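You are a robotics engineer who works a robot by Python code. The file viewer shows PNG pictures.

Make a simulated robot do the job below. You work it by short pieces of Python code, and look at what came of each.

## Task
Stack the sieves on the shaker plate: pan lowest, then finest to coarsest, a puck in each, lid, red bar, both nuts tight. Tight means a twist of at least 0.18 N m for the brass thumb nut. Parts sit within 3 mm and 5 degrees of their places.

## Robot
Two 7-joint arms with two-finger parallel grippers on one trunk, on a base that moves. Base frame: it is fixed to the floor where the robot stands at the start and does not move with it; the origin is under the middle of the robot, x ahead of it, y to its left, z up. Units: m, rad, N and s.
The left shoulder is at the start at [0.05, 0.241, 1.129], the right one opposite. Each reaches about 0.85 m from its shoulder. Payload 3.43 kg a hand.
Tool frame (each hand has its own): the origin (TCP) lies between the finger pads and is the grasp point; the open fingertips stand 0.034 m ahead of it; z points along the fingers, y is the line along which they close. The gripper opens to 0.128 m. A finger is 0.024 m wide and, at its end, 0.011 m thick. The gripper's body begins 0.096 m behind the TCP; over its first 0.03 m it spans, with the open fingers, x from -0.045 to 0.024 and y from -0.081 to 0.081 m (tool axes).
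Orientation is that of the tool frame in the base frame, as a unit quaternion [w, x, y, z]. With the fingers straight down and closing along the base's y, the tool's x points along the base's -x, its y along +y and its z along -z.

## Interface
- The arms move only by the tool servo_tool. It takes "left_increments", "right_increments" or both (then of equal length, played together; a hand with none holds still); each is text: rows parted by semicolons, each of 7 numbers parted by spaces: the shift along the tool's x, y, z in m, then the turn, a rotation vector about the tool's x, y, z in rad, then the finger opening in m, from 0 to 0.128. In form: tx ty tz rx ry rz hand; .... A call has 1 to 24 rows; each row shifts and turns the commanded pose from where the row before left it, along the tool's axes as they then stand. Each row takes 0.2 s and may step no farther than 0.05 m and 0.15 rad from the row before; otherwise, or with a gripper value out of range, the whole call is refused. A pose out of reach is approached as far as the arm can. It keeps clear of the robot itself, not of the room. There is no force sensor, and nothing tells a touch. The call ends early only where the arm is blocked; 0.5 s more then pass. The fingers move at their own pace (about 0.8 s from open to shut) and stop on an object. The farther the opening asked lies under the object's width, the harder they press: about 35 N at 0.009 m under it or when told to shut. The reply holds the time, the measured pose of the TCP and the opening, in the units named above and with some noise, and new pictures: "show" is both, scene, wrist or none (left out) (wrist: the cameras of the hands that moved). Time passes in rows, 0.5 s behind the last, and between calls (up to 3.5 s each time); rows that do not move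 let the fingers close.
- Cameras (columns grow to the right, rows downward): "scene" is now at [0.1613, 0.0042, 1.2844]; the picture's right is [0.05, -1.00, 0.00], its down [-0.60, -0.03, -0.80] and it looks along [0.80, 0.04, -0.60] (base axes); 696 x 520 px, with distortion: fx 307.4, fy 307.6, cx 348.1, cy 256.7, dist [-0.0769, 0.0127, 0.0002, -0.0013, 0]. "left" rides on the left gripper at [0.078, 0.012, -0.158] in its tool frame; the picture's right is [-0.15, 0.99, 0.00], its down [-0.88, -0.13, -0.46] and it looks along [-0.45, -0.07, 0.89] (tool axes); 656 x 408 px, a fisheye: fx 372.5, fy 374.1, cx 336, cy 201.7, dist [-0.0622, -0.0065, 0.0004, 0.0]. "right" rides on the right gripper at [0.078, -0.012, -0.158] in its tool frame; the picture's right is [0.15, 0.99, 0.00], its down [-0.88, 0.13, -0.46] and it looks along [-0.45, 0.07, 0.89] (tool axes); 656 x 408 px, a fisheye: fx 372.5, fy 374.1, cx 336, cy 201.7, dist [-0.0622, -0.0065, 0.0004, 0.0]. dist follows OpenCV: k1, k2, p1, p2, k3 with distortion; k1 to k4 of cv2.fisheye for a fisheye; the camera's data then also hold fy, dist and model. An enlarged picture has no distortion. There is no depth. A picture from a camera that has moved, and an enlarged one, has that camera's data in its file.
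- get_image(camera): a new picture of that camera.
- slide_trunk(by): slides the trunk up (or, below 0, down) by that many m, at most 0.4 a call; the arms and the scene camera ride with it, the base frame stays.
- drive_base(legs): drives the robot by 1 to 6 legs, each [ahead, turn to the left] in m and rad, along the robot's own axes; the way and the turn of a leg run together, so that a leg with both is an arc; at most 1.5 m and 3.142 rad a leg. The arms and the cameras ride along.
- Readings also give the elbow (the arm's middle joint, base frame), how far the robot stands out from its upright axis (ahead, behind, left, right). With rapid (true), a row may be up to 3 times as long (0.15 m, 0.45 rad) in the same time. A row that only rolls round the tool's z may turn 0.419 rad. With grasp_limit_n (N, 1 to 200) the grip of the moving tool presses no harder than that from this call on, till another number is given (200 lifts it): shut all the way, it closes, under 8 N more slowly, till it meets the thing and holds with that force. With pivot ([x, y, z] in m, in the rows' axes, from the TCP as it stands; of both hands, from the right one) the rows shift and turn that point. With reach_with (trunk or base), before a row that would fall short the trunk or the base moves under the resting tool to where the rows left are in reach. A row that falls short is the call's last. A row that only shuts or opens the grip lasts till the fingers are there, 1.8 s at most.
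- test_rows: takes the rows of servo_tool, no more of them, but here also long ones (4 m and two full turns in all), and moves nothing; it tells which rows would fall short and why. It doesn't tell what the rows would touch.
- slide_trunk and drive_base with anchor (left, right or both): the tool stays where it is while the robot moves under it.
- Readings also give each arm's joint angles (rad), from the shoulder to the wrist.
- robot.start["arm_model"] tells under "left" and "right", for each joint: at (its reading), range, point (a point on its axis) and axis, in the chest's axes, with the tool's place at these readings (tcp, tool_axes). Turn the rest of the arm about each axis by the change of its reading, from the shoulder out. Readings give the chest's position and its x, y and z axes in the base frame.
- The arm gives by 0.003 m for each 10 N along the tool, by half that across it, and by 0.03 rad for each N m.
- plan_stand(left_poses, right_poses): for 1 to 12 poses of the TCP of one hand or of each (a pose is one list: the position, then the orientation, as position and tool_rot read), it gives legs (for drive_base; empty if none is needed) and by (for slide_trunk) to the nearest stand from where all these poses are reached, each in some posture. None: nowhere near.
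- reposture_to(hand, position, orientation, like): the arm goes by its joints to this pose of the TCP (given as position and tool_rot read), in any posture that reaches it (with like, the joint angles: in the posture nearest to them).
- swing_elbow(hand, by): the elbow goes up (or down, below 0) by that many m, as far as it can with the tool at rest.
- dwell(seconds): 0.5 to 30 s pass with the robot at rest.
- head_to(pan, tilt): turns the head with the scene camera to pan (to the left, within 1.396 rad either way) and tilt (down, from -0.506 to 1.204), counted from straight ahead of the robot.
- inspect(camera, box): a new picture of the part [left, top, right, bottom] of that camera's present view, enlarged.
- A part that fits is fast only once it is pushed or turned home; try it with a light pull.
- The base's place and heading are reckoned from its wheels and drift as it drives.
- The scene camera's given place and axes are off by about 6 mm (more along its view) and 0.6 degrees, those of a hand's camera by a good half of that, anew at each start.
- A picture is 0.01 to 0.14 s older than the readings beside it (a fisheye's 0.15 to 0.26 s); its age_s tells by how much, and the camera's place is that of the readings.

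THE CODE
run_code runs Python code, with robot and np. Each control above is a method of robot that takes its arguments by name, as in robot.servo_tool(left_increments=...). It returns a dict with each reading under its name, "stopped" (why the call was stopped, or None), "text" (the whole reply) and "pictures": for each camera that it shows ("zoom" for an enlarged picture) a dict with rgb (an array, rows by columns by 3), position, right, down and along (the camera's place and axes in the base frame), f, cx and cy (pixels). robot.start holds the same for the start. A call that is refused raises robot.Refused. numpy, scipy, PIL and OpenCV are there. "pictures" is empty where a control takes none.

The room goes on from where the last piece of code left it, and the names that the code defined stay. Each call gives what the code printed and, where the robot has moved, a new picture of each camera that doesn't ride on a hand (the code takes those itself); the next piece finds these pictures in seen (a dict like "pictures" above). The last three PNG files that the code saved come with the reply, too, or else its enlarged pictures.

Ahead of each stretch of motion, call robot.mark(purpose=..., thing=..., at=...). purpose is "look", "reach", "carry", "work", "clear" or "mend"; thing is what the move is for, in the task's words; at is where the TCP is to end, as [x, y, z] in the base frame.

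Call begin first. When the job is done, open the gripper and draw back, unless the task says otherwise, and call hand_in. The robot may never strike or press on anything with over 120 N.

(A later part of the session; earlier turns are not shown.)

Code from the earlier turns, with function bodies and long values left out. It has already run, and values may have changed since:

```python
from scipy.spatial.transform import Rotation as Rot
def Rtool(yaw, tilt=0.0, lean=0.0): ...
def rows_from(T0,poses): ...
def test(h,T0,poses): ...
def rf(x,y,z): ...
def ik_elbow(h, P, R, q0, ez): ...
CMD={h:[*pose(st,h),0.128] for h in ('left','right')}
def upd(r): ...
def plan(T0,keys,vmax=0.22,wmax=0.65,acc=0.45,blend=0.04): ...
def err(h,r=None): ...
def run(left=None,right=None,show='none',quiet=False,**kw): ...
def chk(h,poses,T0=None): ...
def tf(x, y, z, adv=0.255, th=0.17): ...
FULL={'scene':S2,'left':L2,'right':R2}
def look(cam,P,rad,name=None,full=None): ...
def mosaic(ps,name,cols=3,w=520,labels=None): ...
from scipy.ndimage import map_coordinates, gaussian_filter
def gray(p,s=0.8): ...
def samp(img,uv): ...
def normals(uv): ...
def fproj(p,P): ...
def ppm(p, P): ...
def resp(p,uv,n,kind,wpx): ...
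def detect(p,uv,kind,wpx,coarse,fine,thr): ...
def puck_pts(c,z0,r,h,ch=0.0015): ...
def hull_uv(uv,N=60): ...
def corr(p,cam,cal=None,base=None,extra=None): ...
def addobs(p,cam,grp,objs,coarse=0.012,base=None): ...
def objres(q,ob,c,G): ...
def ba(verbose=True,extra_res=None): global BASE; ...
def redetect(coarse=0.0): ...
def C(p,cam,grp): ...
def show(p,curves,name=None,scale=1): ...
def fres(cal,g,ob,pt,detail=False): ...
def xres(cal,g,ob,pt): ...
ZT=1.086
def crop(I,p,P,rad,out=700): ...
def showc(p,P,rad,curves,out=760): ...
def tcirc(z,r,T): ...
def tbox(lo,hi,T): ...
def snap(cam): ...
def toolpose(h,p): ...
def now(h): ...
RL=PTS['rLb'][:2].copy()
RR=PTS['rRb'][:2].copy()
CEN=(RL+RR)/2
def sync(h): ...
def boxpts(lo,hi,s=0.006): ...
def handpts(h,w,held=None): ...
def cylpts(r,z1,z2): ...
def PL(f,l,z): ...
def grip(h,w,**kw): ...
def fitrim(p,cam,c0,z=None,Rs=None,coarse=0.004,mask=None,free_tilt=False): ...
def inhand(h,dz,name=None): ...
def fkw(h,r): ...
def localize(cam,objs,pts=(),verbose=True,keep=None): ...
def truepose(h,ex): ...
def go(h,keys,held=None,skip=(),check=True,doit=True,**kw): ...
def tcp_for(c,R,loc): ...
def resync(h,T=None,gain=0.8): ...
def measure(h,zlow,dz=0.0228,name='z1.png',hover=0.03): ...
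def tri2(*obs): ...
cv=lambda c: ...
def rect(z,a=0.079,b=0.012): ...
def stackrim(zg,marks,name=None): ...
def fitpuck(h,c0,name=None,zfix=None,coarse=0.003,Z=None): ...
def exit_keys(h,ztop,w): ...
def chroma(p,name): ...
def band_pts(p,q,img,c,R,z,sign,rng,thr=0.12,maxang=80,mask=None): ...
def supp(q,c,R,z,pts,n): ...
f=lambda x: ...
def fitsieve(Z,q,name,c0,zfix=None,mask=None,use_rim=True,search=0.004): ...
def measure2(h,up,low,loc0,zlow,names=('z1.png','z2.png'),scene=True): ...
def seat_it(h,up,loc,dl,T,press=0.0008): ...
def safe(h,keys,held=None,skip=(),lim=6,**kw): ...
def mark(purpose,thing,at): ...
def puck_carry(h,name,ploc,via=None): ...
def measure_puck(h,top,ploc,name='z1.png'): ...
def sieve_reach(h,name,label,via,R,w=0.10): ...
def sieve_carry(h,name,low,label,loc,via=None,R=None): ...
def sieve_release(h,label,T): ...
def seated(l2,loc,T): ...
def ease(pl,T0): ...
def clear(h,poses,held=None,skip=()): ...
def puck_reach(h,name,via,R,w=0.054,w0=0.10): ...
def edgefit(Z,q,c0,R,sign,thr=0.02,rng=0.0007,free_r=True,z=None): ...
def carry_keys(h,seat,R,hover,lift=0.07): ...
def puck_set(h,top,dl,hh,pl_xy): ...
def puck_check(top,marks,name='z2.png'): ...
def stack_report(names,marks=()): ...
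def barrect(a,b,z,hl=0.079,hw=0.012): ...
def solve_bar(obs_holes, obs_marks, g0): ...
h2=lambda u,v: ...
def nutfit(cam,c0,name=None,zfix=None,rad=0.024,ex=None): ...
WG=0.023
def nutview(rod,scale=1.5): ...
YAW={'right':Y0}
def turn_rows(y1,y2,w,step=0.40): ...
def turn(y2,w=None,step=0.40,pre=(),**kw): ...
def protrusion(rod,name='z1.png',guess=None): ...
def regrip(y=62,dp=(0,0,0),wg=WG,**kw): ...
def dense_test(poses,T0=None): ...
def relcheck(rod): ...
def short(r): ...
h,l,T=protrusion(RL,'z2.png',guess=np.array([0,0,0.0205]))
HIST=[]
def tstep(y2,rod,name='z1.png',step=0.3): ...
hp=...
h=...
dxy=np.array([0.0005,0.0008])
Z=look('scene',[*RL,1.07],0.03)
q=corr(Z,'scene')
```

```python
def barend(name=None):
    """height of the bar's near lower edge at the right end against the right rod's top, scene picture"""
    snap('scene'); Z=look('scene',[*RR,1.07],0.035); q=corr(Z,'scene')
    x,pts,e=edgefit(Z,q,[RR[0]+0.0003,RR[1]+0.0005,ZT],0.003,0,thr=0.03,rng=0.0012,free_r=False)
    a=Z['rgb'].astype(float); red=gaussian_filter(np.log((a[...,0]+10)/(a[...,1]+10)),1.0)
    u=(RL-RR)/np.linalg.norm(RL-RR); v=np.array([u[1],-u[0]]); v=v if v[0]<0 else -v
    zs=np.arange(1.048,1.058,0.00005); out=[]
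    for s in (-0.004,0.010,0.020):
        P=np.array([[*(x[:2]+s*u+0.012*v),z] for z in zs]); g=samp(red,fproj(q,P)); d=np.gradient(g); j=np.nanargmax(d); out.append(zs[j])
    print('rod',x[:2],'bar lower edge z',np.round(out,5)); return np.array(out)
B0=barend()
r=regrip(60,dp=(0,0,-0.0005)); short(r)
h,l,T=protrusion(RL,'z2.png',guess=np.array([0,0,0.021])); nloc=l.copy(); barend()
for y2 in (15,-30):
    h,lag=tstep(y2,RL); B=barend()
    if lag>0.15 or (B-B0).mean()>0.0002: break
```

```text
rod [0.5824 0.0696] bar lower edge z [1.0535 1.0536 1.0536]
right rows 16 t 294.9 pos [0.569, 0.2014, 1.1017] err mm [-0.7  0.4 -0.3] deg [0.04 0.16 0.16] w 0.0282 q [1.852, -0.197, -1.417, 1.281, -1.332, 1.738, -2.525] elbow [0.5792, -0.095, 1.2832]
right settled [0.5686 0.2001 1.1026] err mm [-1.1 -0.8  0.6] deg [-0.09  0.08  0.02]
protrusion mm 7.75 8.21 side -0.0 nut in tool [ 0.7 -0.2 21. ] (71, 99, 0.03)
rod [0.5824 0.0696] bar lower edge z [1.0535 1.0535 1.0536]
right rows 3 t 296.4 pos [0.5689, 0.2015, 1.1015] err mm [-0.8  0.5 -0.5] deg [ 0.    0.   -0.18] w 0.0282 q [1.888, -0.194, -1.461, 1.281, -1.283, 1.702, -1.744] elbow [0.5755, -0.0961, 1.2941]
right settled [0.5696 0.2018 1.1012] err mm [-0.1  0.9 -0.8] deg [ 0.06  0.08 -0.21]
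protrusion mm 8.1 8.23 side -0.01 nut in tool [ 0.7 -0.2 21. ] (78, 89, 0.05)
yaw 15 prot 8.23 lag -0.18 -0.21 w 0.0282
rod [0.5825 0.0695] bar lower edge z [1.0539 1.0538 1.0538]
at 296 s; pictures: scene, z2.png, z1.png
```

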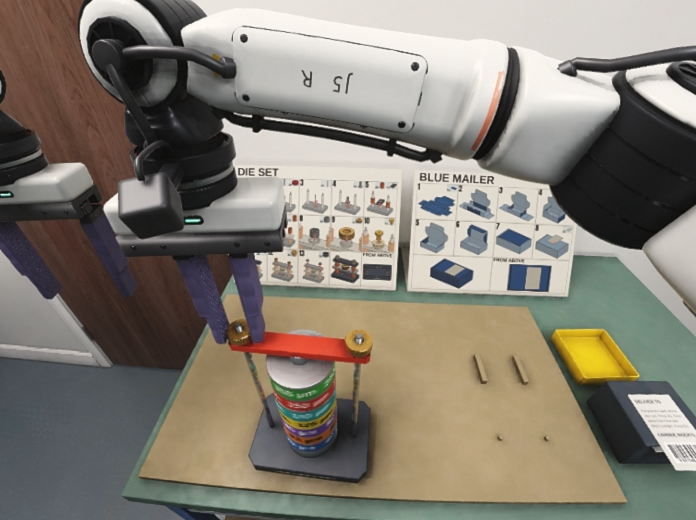

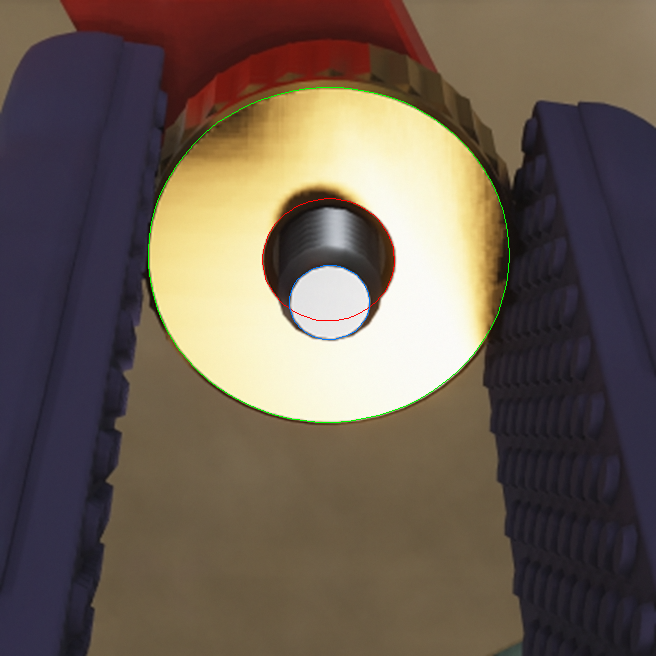

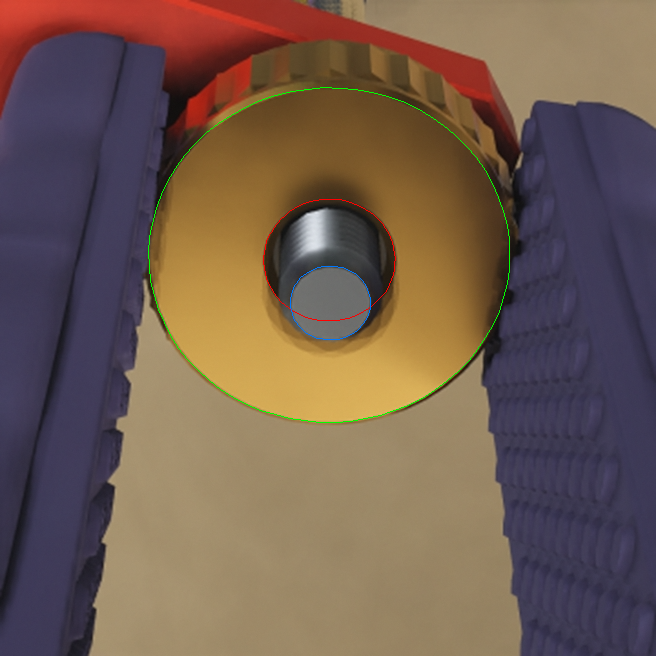

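```python
PLn=CMD['right'][0].copy(); PRn=np.array([0.5813,0.0693,1.1025])
def hop(P2,y2,wo=0.048):
    P1=CMD['right'][0].copy(); y1=YAW['right']
    run(right=[(P1,CMD['right'][1],wo)],quiet=True)
    ym=y1+(y2-y1)*0.1
    keys=[dict(p=[*P1[:2],1.138],R=Rtool(ym),w=wo,b=0.012),dict(p=[*P2[:2],1.138],R=Rtool(y2),b=0.012),dict(p=P2,v=0.08)]
    pl=ease(plan(CMD['right'],keys),CMD['right']); tx=chk('right',pl); assert tx.startswith('every'),tx
    r=run(right=pl); short(r); YAW['right']=y2; return r
mark('reach','brass thumb nut',PRn.tolist())
hop(PRn,64)
rows=turn_rows(64,-265,WG,0.40); print(chk('right',rows))
h,l,T=protrusion(RR,'z1.png',guess=np.array([0,0,0.0205])); barend()
```

```text
right rows 13 t 300.8 pos [0.5831, 0.0689, 1.1028] err mm [ 1.8 -0.4  0.3] deg [-0.35 -0.08 -0.15] w 0.0484 q [1.827, 0.225, -1.393, 1.745, -1.278, 1.759, -2.541] elbow [0.6054, -0.2239, 1.281]
every row is in reach
right settled [0.5824 0.0705 1.1033] err mm [1.1 1.2 0.8] deg [-0.52 -0.03 -0.26]
protrusion mm 6.65 7.19 side -0.0 nut in tool [ 1.5  1.  20.5] (75, 100, 0.05)
rod [0.5824 0.0696] bar lower edge z [1.0538 1.0526 1.053 ]
at 301 s; pictures: scene, z1.png
```

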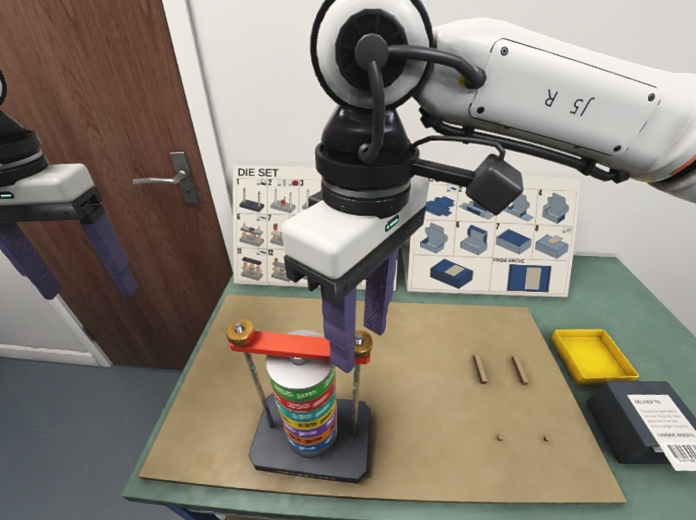

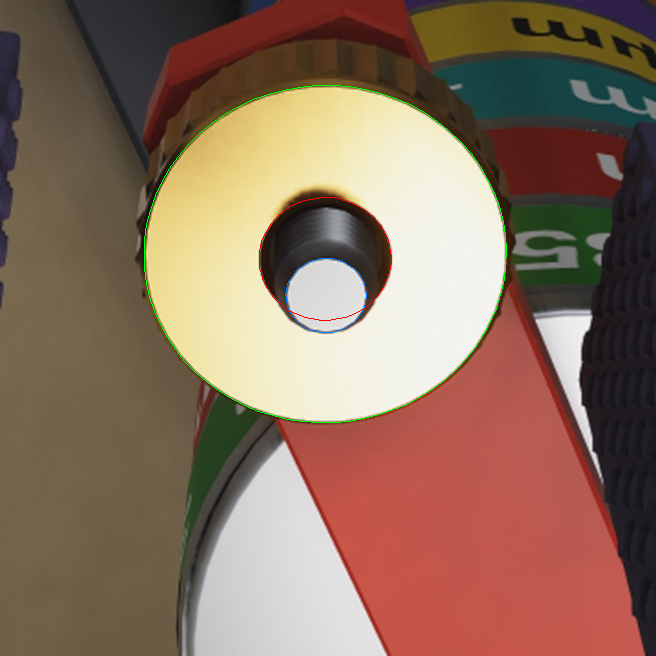

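```python
CMD_p=CMD['right'][0]+T[1]@np.array([0.0012,0.0010,0]); CMD_p[2]=1.1022
mark('work','brass thumb nut',CMD_p.tolist())
r=run(right=[(CMD_p,CMD['right'][1],0.040),(CMD_p,CMD['right'][1],WG)]); short(r)
h,l,T=protrusion(RR,'z2.png',guess=np.array([0,0,0.0203])); nloc=l.copy()
h,lag=tstep(-120,RR,step=0.4)
```

```text
right rows 2 t 301.5 pos [0.5805, 0.0695, 1.1026] err mm [0.6 0.8 0.4] deg [-0.45 -0.15 -0.15] w 0.0286 q [1.827, 0.227, -1.393, 1.754, -1.279, 1.758, -2.534] elbow [0.6054, -0.2239, 1.281]
right settled [0.5803 0.0706 1.1017] err mm [ 0.4  2.  -0.5] deg [-0.47 -0.12 -0.28]
protrusion mm 6.75 7.21 side 0.01 nut in tool [ 0.  -0.7 20.3] (74, 100, 0.03)
right rows 10 t 303.9 pos [0.5824, 0.0705, 1.1014] err mm [ 2.5  1.8 -0.8] deg [ 0.36  0.07 -0.25] w 0.0286 q [2.175, 0.232, -1.77, 1.759, -0.998, 1.426, 0.529] elbow [0.5655, -0.2307, 1.3652]
right settled [0.5821 0.0694 1.1022] err mm [2.2 0.8 0. ] deg [ 0.34  0.06 -0.33]
protrusion mm 7.5 7.73 side -0.01 nut in tool [ 0.  -0.2 20.3] (82, 95, 0.02)
yaw -120 prot 7.73 lag -0.25 -0.33 w 0.0286
at 304 s; pictures: scene, z2.png, z1.png
```

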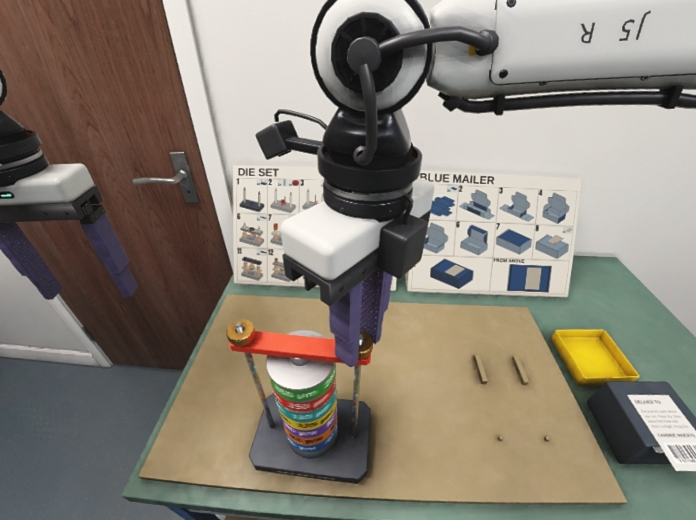

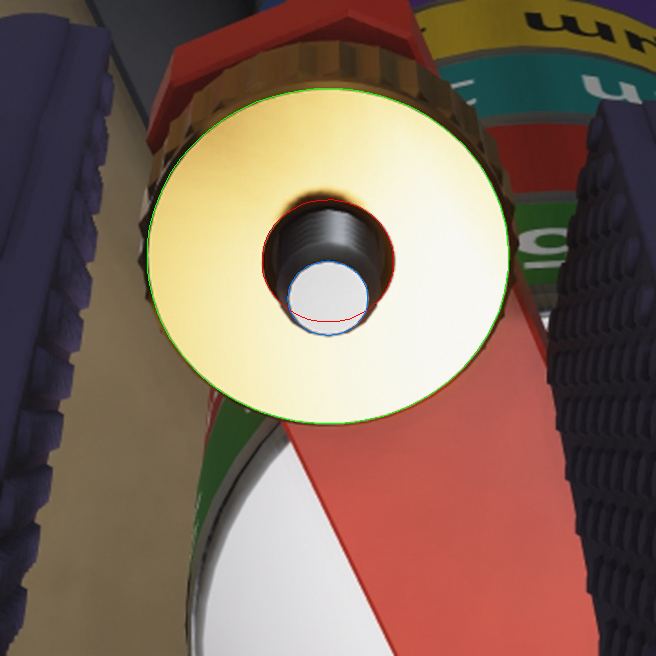

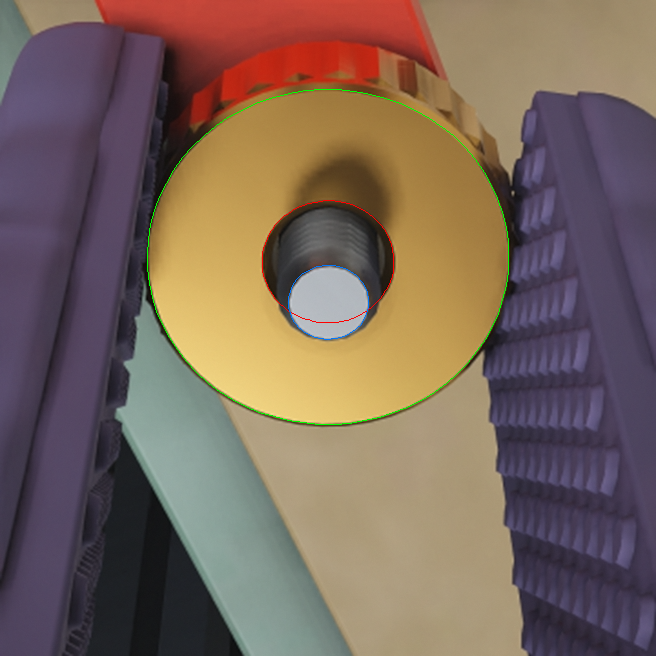

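```python
CMD['right'][0]  # the aim is eased toward the rod's axis within the next turn
def turn(y2,w=None,step=0.40,dp=(0,0,0),**kw):
    rows=turn_rows(YAW['right'],y2,CMD['right'][2] if w is None else w,step); n=len(rows)
    rows=[(p+np.array(dp)*(i+1)/n,R,w_) for i,(p,R,w_) in enumerate(rows)]
    r=run(right=rows,**kw); YAW['right']=y2; return r
def tstep(y2,rod,name='z1.png',step=0.3,dp=(0,0,0),w=None):
    r=turn(y2,step=step,dp=dp,w=w); short(r); e1=err('right')[1][2]
    h,l,T=protrusion(rod,name)
    e2=np.degrees(Rot.from_matrix(T[1]@CMD['right'][1].T).as_rotvec())[2]
    HIST.append((y2,h*1000,e1,e2,r['right_width'])); print('yaw',y2,'prot',round(h*1000,2),'lag',round(e1,2),round(e2,2),'w',r['right_width']); return h,(e1+e2)/2
dp=(0.0013,0.0009,-0.0003)
for y2 in (-165,-200,-235,-265):
    h,lag=tstep(y2,RR,dp=dp); dp=(0,0,0)
    if lag>0.05: break
```

```text
right rows 3 t 305.3 pos [0.5828, 0.0701, 1.1012] err mm [ 1.6  0.5 -0.7] deg [-0.01  0.11 -0.07] w 0.0285 q [2.29, 0.195, -1.897, 1.752, -0.885, 1.333, 1.236] elbow [0.5442, -0.2213, 1.3936]
right settled [0.5814 0.0685 1.102 ] err mm [ 0.3 -1.   0.1] deg [ 0.03  0.06 -0.21]
protrusion mm 7.75 7.79 side -0.02 nut in tool [ 0.1 -0.2 20.3] (78, 94, 0.03)
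yaw -165 prot 7.79 lag -0.07 -0.21 w 0.0285
right rows 3 t 306.3 pos [0.5834, 0.0692, 1.1018] err mm [ 2.2 -0.4 -0.1] deg [-0.32  0.17 -0.15] w 0.0286 q [2.379, 0.159, -1.997, 1.749, -0.787, 1.265, 1.778] elbow [0.5274, -0.2159, 1.4163]
right settled [0.5812 0.0677 1.1023] err mm [ 0.  -1.9  0.4] deg [-0.2   0.11 -0.24]
protrusion mm 7.75 7.91 side -0.05 nut in tool [ 0.  -0.2 20.3] (76, 96, 0.03)
yaw -200 prot 7.91 lag -0.15 -0.24 w 0.0286
right rows 3 t 307.2 pos [0.5831, 0.0688, 1.1018] err mm [ 1.9 -0.8 -0.1] deg [-0.2   0.11 -0.18] w 0.0286 q [2.492, 0.099, -2.121, 1.752, -0.648, 1.176, 2.29] elbow [0.503, -0.2002, 1.4403]
right settled [0.5802 0.0693 1.102 ] err mm [-1.  -0.3  0.1] deg [-0.12 -0.03 -0.37]
protrusion mm 7.7 8.09 side -0.01 nut in tool [ 0.1 -0.2 20.3] (77, 100, 0.03)
yaw -235 prot 8.09 lag -0.18 -0.37 w 0.0286
right rows 2 t 307.9 pos [0.5813, 0.0692, 1.1009] err mm [ 0.1 -0.4 -1. ] deg [-0.17  0.15 -0.06] w 0.0285 q [2.578, 0.042, -2.217, 1.752, -0.52, 1.119, 2.71] elbow [0.479, -0.1905, 1.4546]
right settled [0.5799 0.0687 1.1019] err mm [-1.3 -0.8  0. ] deg [-0.19  0.22 -0.1 ]
protrusion mm 7.8 8.21 side -0.01 nut in tool [ 0.2 -0.2 20.3] (78, 100, 0.03)
yaw -265 prot 8.21 lag -0.06 -0.1 w 0.0285
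at 308 s; pictures: scene, z1.png
```

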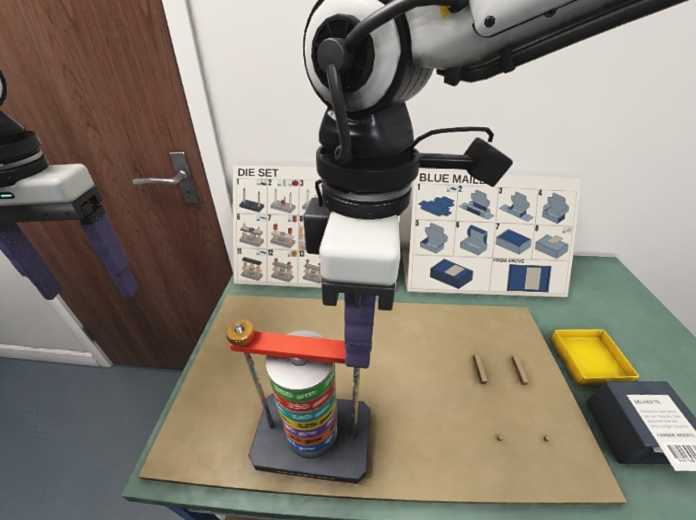

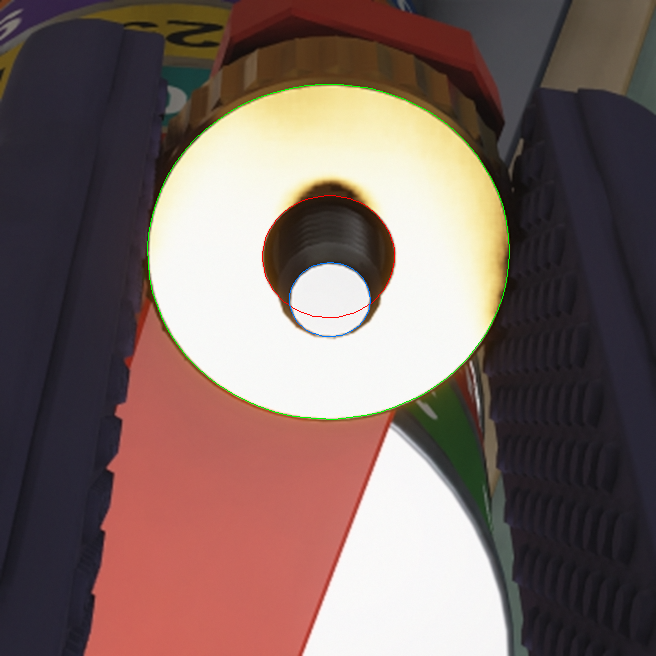

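```python
r=regrip(0,dp=(0.0003,-0.0002,0)); short(r)
h,l,T=protrusion(RR,'z2.png',guess=np.array([0,0,0.0208])); nloc=l.copy()
def rim():
    T=toolpose('right',FULL['right']); c=T[0]+T[1]@nloc; Z=look('right',c,0.018); q=corr(Z,'right')
    an=np.radians(np.linspace(-60,60,721)); zs=np.linspace(-0.001,0.008,60)
    P=np.array([[T[0]+T[1]@(nloc+[0.0149*np.cos(a),0.0149*np.sin(a),z]) for a in an] for z in zs]).reshape(-1,3)
    uv=fproj(q,P); im=np.stack([samp(Z['rgb'][...,i].astype(float),uv) for i in range(3)],-1).reshape(len(zs),len(an),3)
    return np.nan_to_num(im)[::-1]
RIM=[rim()]
for y2 in (-13,-26,-39):
    h,lag=tstep(y2,RR); RIM.append(rim())
    if lag>0.35: break
from PIL import Image
Image.fromarray(np.clip(np.vstack(RIM)*1.2,0,255).astype(np.uint8)).resize((1442,120*len(RIM))).save('z3.png')
```

```text
right rows 14 t 313.2 pos [0.5832, 0.0694, 1.1024] err mm [1.7 0.  0.5] deg [0.   0.   0.11] w 0.0282 q [1.92, 0.243, -1.494, 1.751, -1.206, 1.663, -1.461] elbow [0.5999, -0.2292, 1.3062]
right settled [0.5828 0.0694 1.1026] err mm [ 1.3 -0.   0.7] deg [-0.12  0.15 -0.  ]
protrusion mm 8.15 8.09 side 0.03 nut in tool [ 1.9 -0.2 20.8] (77, 90, 0.05)
right rows 1 t 313.8 pos [0.5832, 0.0692, 1.1023] err mm [ 1.7 -0.2  0.4] deg [0.03 0.23 0.03] w 0.0281 q [1.937, 0.246, -1.513, 1.752, -1.192, 1.646, -1.239] elbow [0.5935, -0.2317, 1.3106]
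right settled [0.5835 0.0704 1.102 ] err mm [2.1 1.1 0.1] deg [0.04 0.06 0.05]
protrusion mm 8.25 8.08 side -0.0 nut in tool [ 1.9 -0.2 20.8] (78, 87, 0.05)
yaw -13 prot 8.08 lag 0.03 0.05 w 0.0281
right rows 1 t 314.3 pos [0.5832, 0.069, 1.1023] err mm [ 1.7 -0.4  0.4] deg [ 0.05  0.22 -0.24] w 0.0281 q [1.976, 0.246, -1.553, 1.751, -1.161, 1.611, -1.023] elbow [0.5936, -0.2294, 1.3207]
right settled [0.5835 0.0699 1.1024] err mm [2.  0.6 0.5] deg [ 0.06  0.16 -0.26]
protrusion mm 8.35 8.2 side 0.0 nut in tool [ 1.9 -0.2 20.8] (79, 89, 0.05)
yaw -26 prot 8.2 lag -0.24 -0.26 w 0.0281
right rows 1 t 314.8 pos [0.583, 0.0691, 1.1022] err mm [ 1.5 -0.3  0.3] deg [-0.29 -0.14 -0.15] w 0.0281 q [1.998, 0.241, -1.576, 1.749, -1.145, 1.597, -0.805] elbow [0.5886, -0.2283, 1.3217]
right settled [0.5825 0.0681 1.1029] err mm [ 1.1 -1.3  1. ] deg [-0.34  0.07 -0.13]
protrusion mm 8.2 8.15 side 0.05 nut in tool [ 1.9 -0.2 20.8] (75, 90, 0.05)
yaw -39 prot 8.15 lag -0.15 -0.13 w 0.0281
at 315 s; pictures: scene, z2.png, z1.png, z3.png
```

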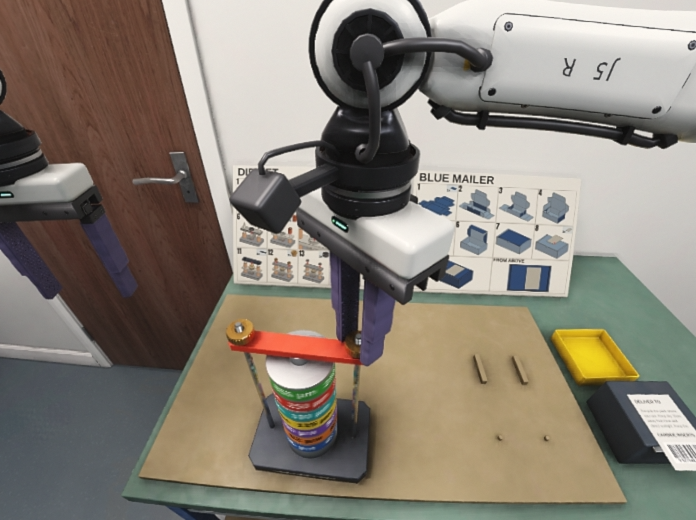

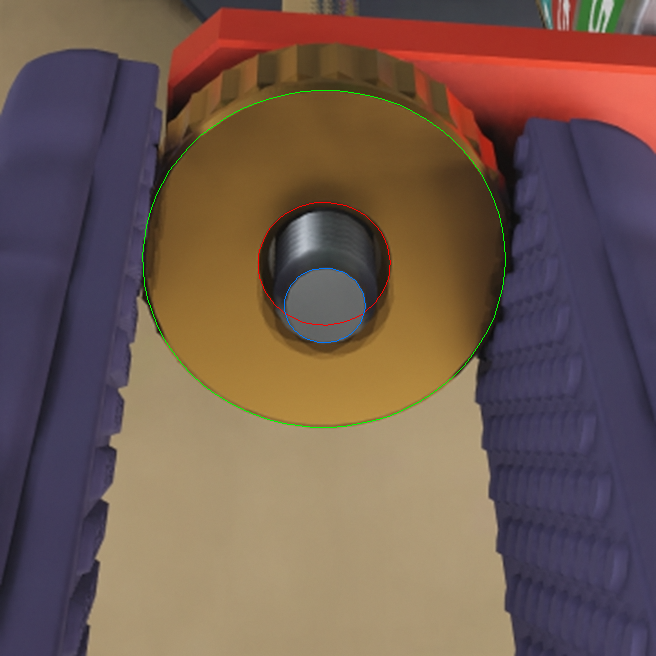

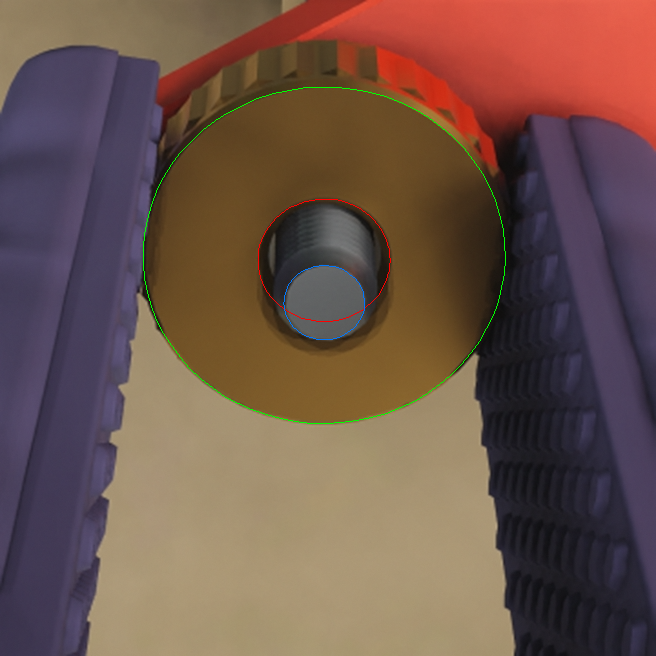

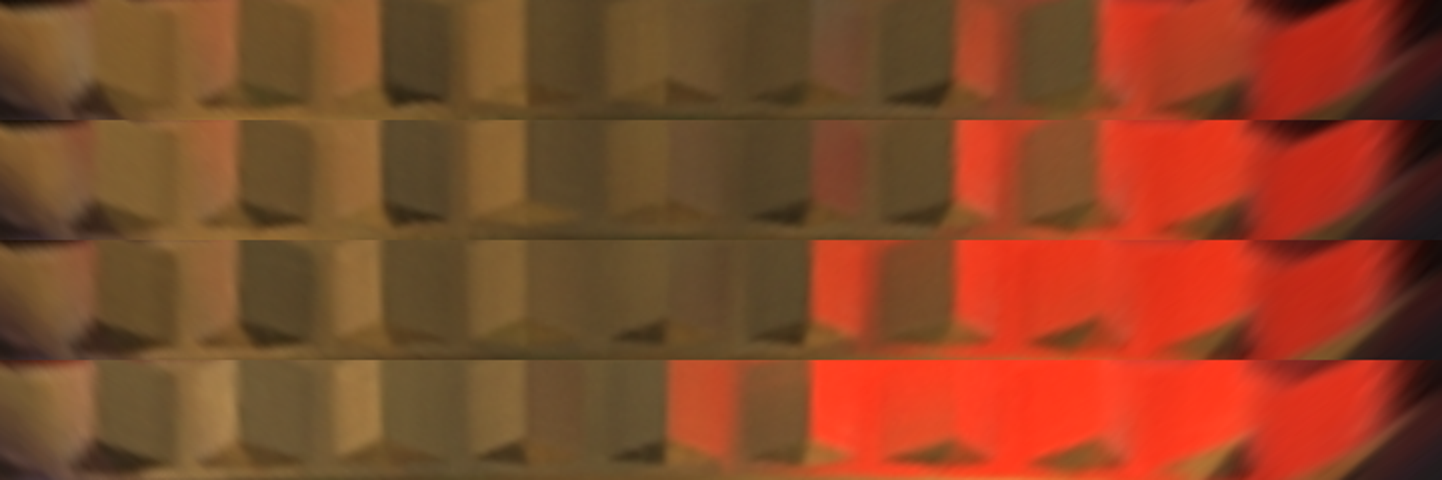

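```python
RIM=RIM[-1:]
for y2 in (-69,-99,-129,-159):
    h,lag=tstep(y2,RR); RIM.append(rim())
    if lag>0.1: break
Image.fromarray(np.clip(np.vstack(RIM)*1.2,0,255).astype(np.uint8)).resize((1442,120*len(RIM))).save('z3.png')
```

```text
right rows 2 t 315.5 pos [0.5828, 0.0688, 1.1021] err mm [ 1.3 -0.6  0.2] deg [-0.35  0.1   0.03] w 0.0281 q [2.046, 0.243, -1.63, 1.749, -1.105, 1.552, -0.305] elbow [0.5839, -0.2292, 1.3345]
right settled [0.583  0.0688 1.1022] err mm [ 1.5 -0.6  0.3] deg [-0.13  0.14 -0.04]
protrusion mm 8.35 8.32 side -0.0 nut in tool [ 1.9 -0.3 20.8] (68, 87, 0.05)
yaw -69 prot 8.32 lag 0.03 -0.04 w 0.0281
right rows 2 t 316.8 pos [0.5825, 0.0688, 1.102] err mm [ 1.  -0.6  0.1] deg [-0.3   0.35  0.24] w 0.0282 q [2.119, 0.234, -1.709, 1.747, -1.04, 1.489, 0.178] elbow [0.5755, -0.2314, 1.3518]
right settled [0.5814 0.0675 1.1019] err mm [-0.1 -1.9  0. ] deg [-0.14  0.35  0.19]
protrusion mm 8.1 8.17 side 0.02 nut in tool [ 1.9 -0.3 20.8] (80, 95, 0.05)
yaw -99 prot 8.17 lag 0.24 0.19 w 0.0282
at 317 s; pictures: scene, z1.png, z3.png
```

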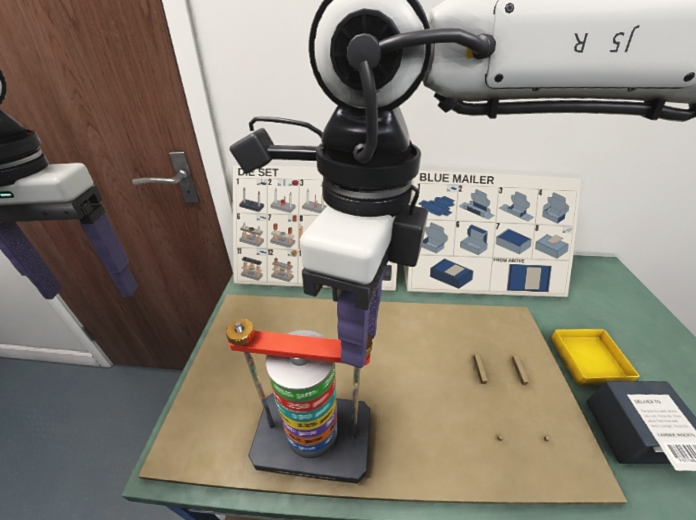

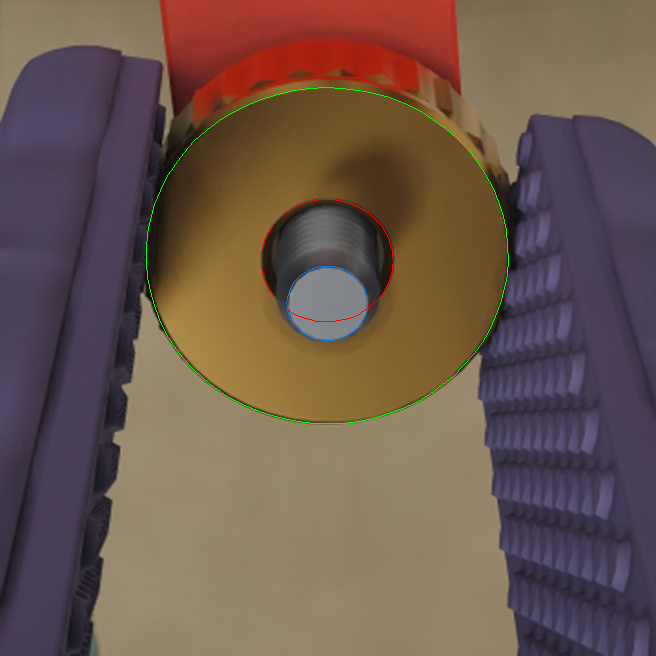

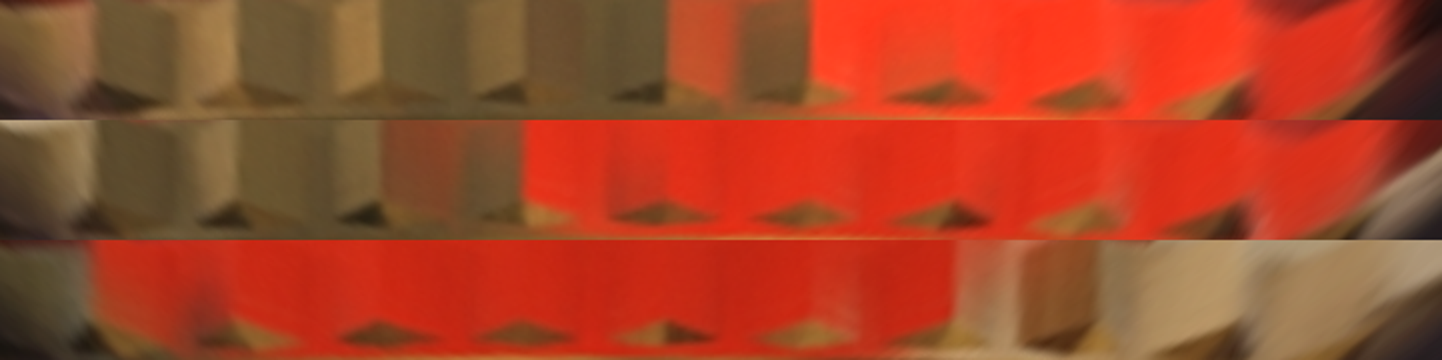

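```python
RIM=RIM[-1:]
for y2 in (-117,-135):
    h,lag=tstep(y2,RR); RIM.append(rim())
    if lag>0.5: break
Image.fromarray(np.clip(np.vstack(RIM)*1.2,0,255).astype(np.uint8)).resize((1442,120*len(RIM))).save('z3.png')
```

```text
right rows 2 t 317.6 pos [0.582, 0.069, 1.1016] err mm [ 0.5 -0.4 -0.3] deg [-0.18  0.29 -0.07] w 0.0281 q [2.155, 0.23, -1.747, 1.751, -1.011, 1.456, 0.48] elbow [0.5685, -0.2327, 1.3651]
right settled [0.5826 0.0677 1.102 ] err mm [ 1.1 -1.7  0.1] deg [-0.19  0.29 -0.01]
protrusion mm 8.2 8.36 side -0.03 nut in tool [ 2.  -0.2 20.8] (80, 89, 0.07)
yaw -117 prot 8.36 lag -0.07 -0.01 w 0.0281
right rows 2 t 318.3 pos [0.5819, 0.069, 1.1016] err mm [ 0.4 -0.4 -0.3] deg [-0.03  0.36 -0.08] w 0.0282 q [2.204, 0.22, -1.803, 1.751, -0.963, 1.41, 0.764] elbow [0.5584, -0.2277, 1.3761]
right settled [0.5818 0.0681 1.103 ] err mm [ 0.3 -1.3  1.1] deg [-0.07  0.3   0.04]
protrusion mm 8.25 8.45 side -0.02 nut in tool [ 2.1 -0.2 20.8] (80, 84, 0.06)
yaw -135 prot 8.45 lag -0.08 0.04 w 0.0282
at 318 s; pictures: scene, z1.png, z3.png
```

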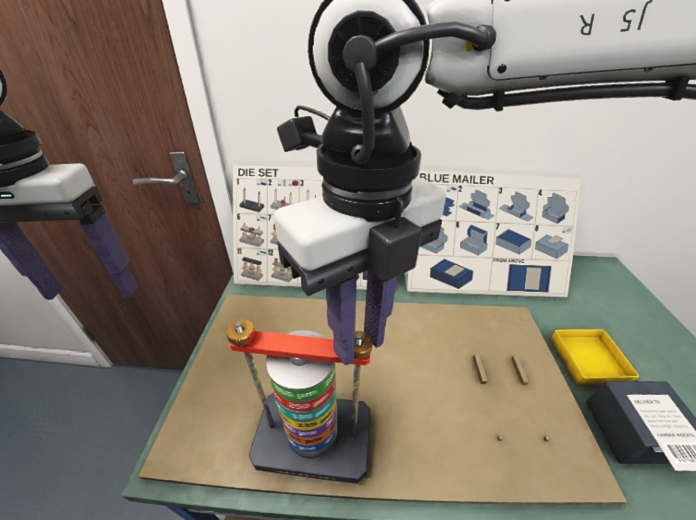

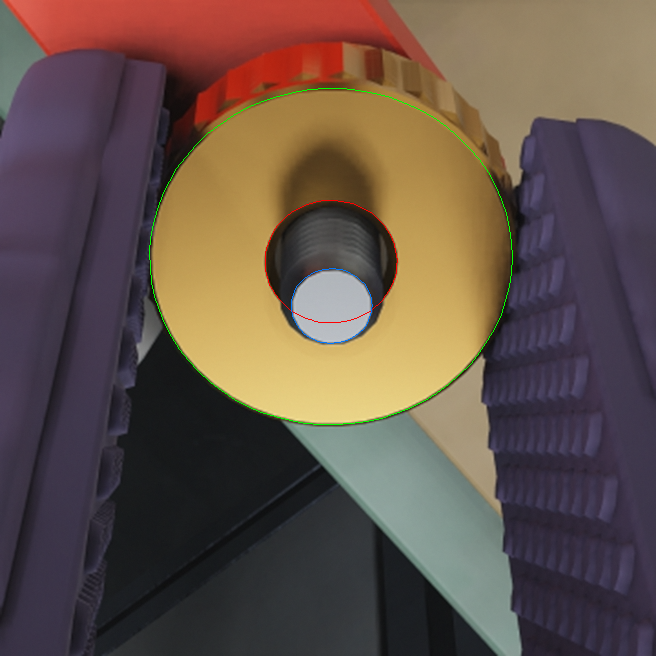

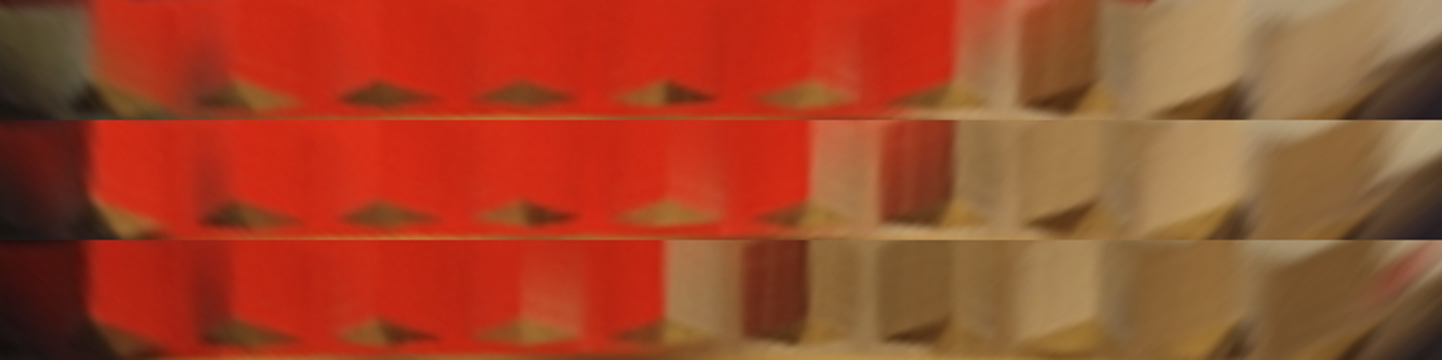

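```python
for x in HIST: print(np.round(x,2))
snap('scene')
Z=look('scene',[*CEN,1.05],0.095); q=corr(Z,'scene')
show(q,[barrect(RL+dxy,RR+dxy,1.0628)],'z1.png',2)
Z=look('scene',[*RL,1.07],0.03); q=corr(Z,'scene'); show(q,[],'z3.png',1.2)
```

```text
[-30.     7.29  -0.27  -0.31   0.03]
[-80.     7.32  -0.51  -0.52   0.03]
[-130.      7.62   -0.46   -0.42    0.03]
[-180.      7.67   -0.23   -0.2     0.03]
[-220.      7.98   -0.24   -0.33    0.03]
[-260.      8.05   -0.43   -0.41    0.03]
[15.    8.23 -0.18 -0.21  0.03]
[-120.      7.73   -0.25   -0.33    0.03]
[-165.      7.79   -0.07   -0.21    0.03]
[-200.      7.91   -0.15   -0.24    0.03]
[-235.      8.09   -0.18   -0.37    0.03]
[-265.      8.21   -0.06   -0.1     0.03]
[-13.     8.08   0.03   0.05   0.03]
[-26.     8.2   -0.24  -0.26   0.03]
[-39.     8.15  -0.15  -0.13   0.03]
[-69.     8.32   0.03  -0.04   0.03]
[-99.     8.17   0.24   0.19   0.03]
[-117.      8.36   -0.07   -0.01    0.03]
[-135.      8.45   -0.08    0.04    0.03]
at 318 s; pictures: z1.png, z3.png
```

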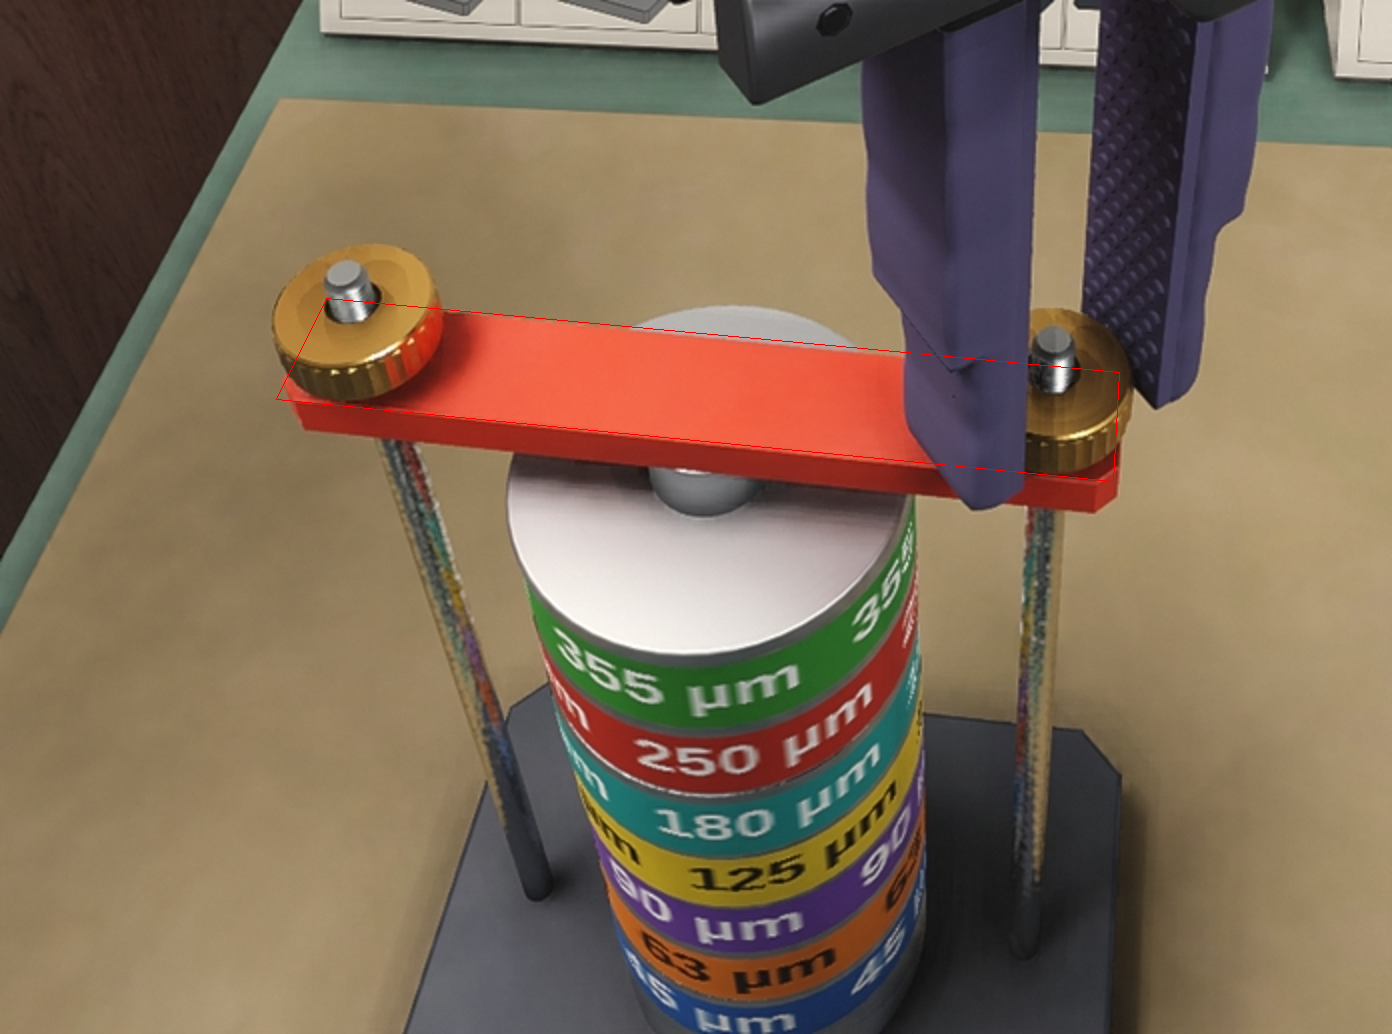

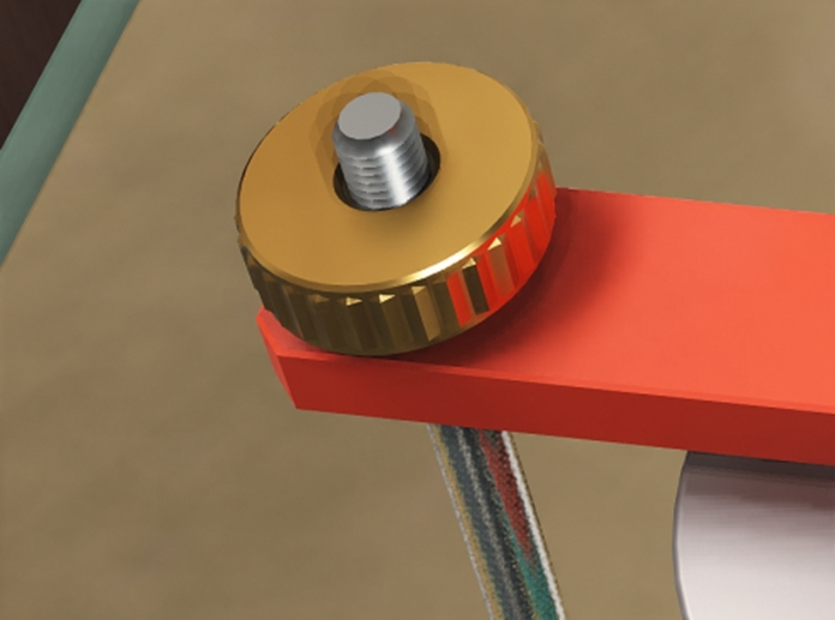

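```python
stack_report(['blue','orange','purple','yellow','teal','red','green'])
```

```text
blue off axis mm [0.1 0.4] (98, 100, 0, 0.05)
orange off axis mm [0.6 0.4] (99, 100, 0, 0.11)
purple off axis mm [0.8 0.5] (94, 95, 0, 0.07)
yellow off axis mm [0.2 0.5] (97, 100, 0, 0.13)
teal off axis mm [-0.5  0.6] (97, 100, 0, 0.05)
red off axis mm [0.4 0.7] (100, 100, 0, 0.05)
green off axis mm [0.6 0.8] (92, 100, 0, 0.06)
at 318 s; pictures: 942_zoom.png, 943_zoom.png, 944_zoom.png
```

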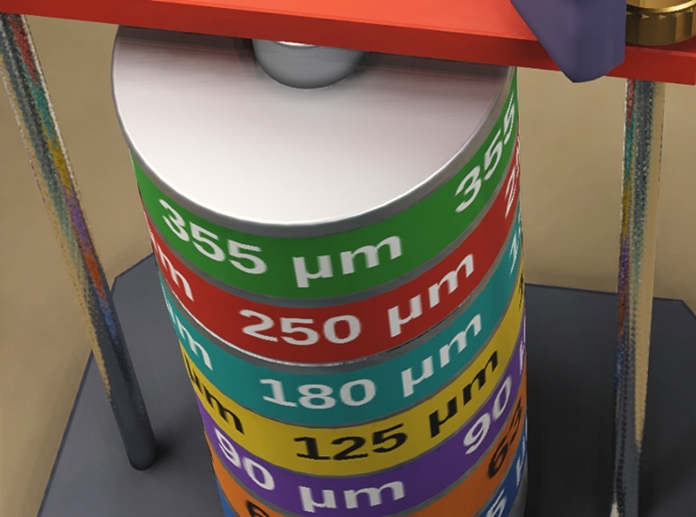

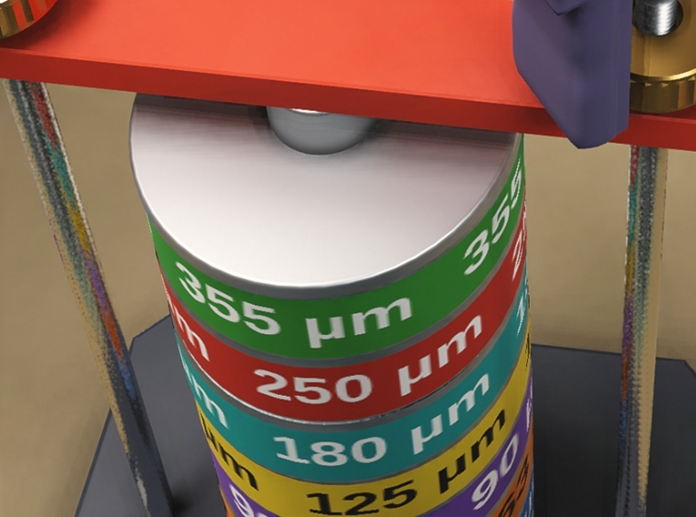

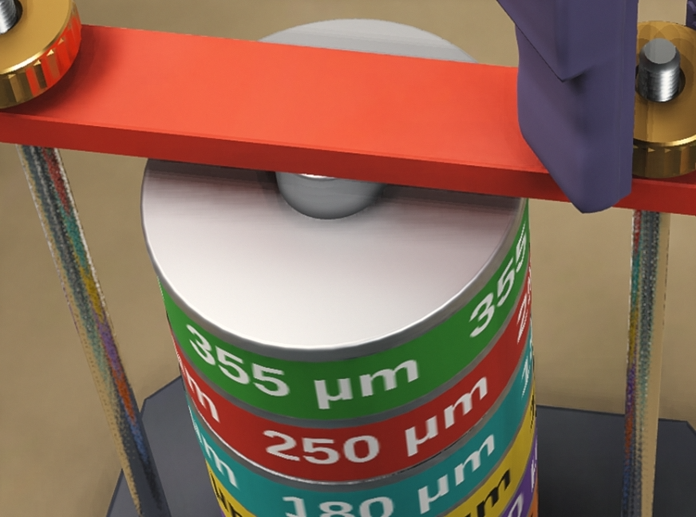

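```python
def rimshift(A,B):
    # shift of the knurl (deg, modulo 12) between two unrolled rims, from the period-12 component of the edges
    def ph(I):
        g=np.log(I[5:40].mean(0)+15); e=np.abs(np.gradient(gaussian_filter(g,(2,0)),axis=0)).sum(1); an=np.linspace(-60,60,len(e)); m=np.abs(an)<=48
        return (e[m]*np.exp(2j*np.pi*an[m]/12)).sum()
    return float(np.angle(ph(B)/ph(A))*12/2/np.pi)
RIM=RIM[-1:]
for y2 in (-165,-195,-225,-255):
    h,lag=tstep(y2,RR); RIM.append(rim()); s=rimshift(RIM[0],RIM[-1]); print('knurl shift',round(s,2))
    if lag>0.45 or abs(s)>1.2: break
Image.fromarray(np.clip(np.vstack(RIM)*1.2,0,255).astype(np.uint8)).resize((1442,120*len(RIM))).save('z3.png')
```

```text
right rows 2 t 319.0 pos [0.5818, 0.0682, 1.1023] err mm [ 0.3 -1.2  0.4] deg [-0.24  0.08 -0.07] w 0.028 q [2.276, 0.199, -1.878, 1.751, -0.901, 1.353, 1.248] elbow [0.5489, -0.2254, 1.3908]
right settled [0.5801 0.0674 1.1037] err mm [-1.3 -2.   1.8] deg [-0.24  0.03  0.02]
protrusion mm 8.45 8.54 side -0.11 nut in tool [ 1.9 -0.3 20.8] (81, 89, 0.07)
yaw -165 prot 8.54 lag -0.07 0.02 w 0.028
knurl shift -1.96
at 319 s; pictures: scene, z1.png, z3.png
```

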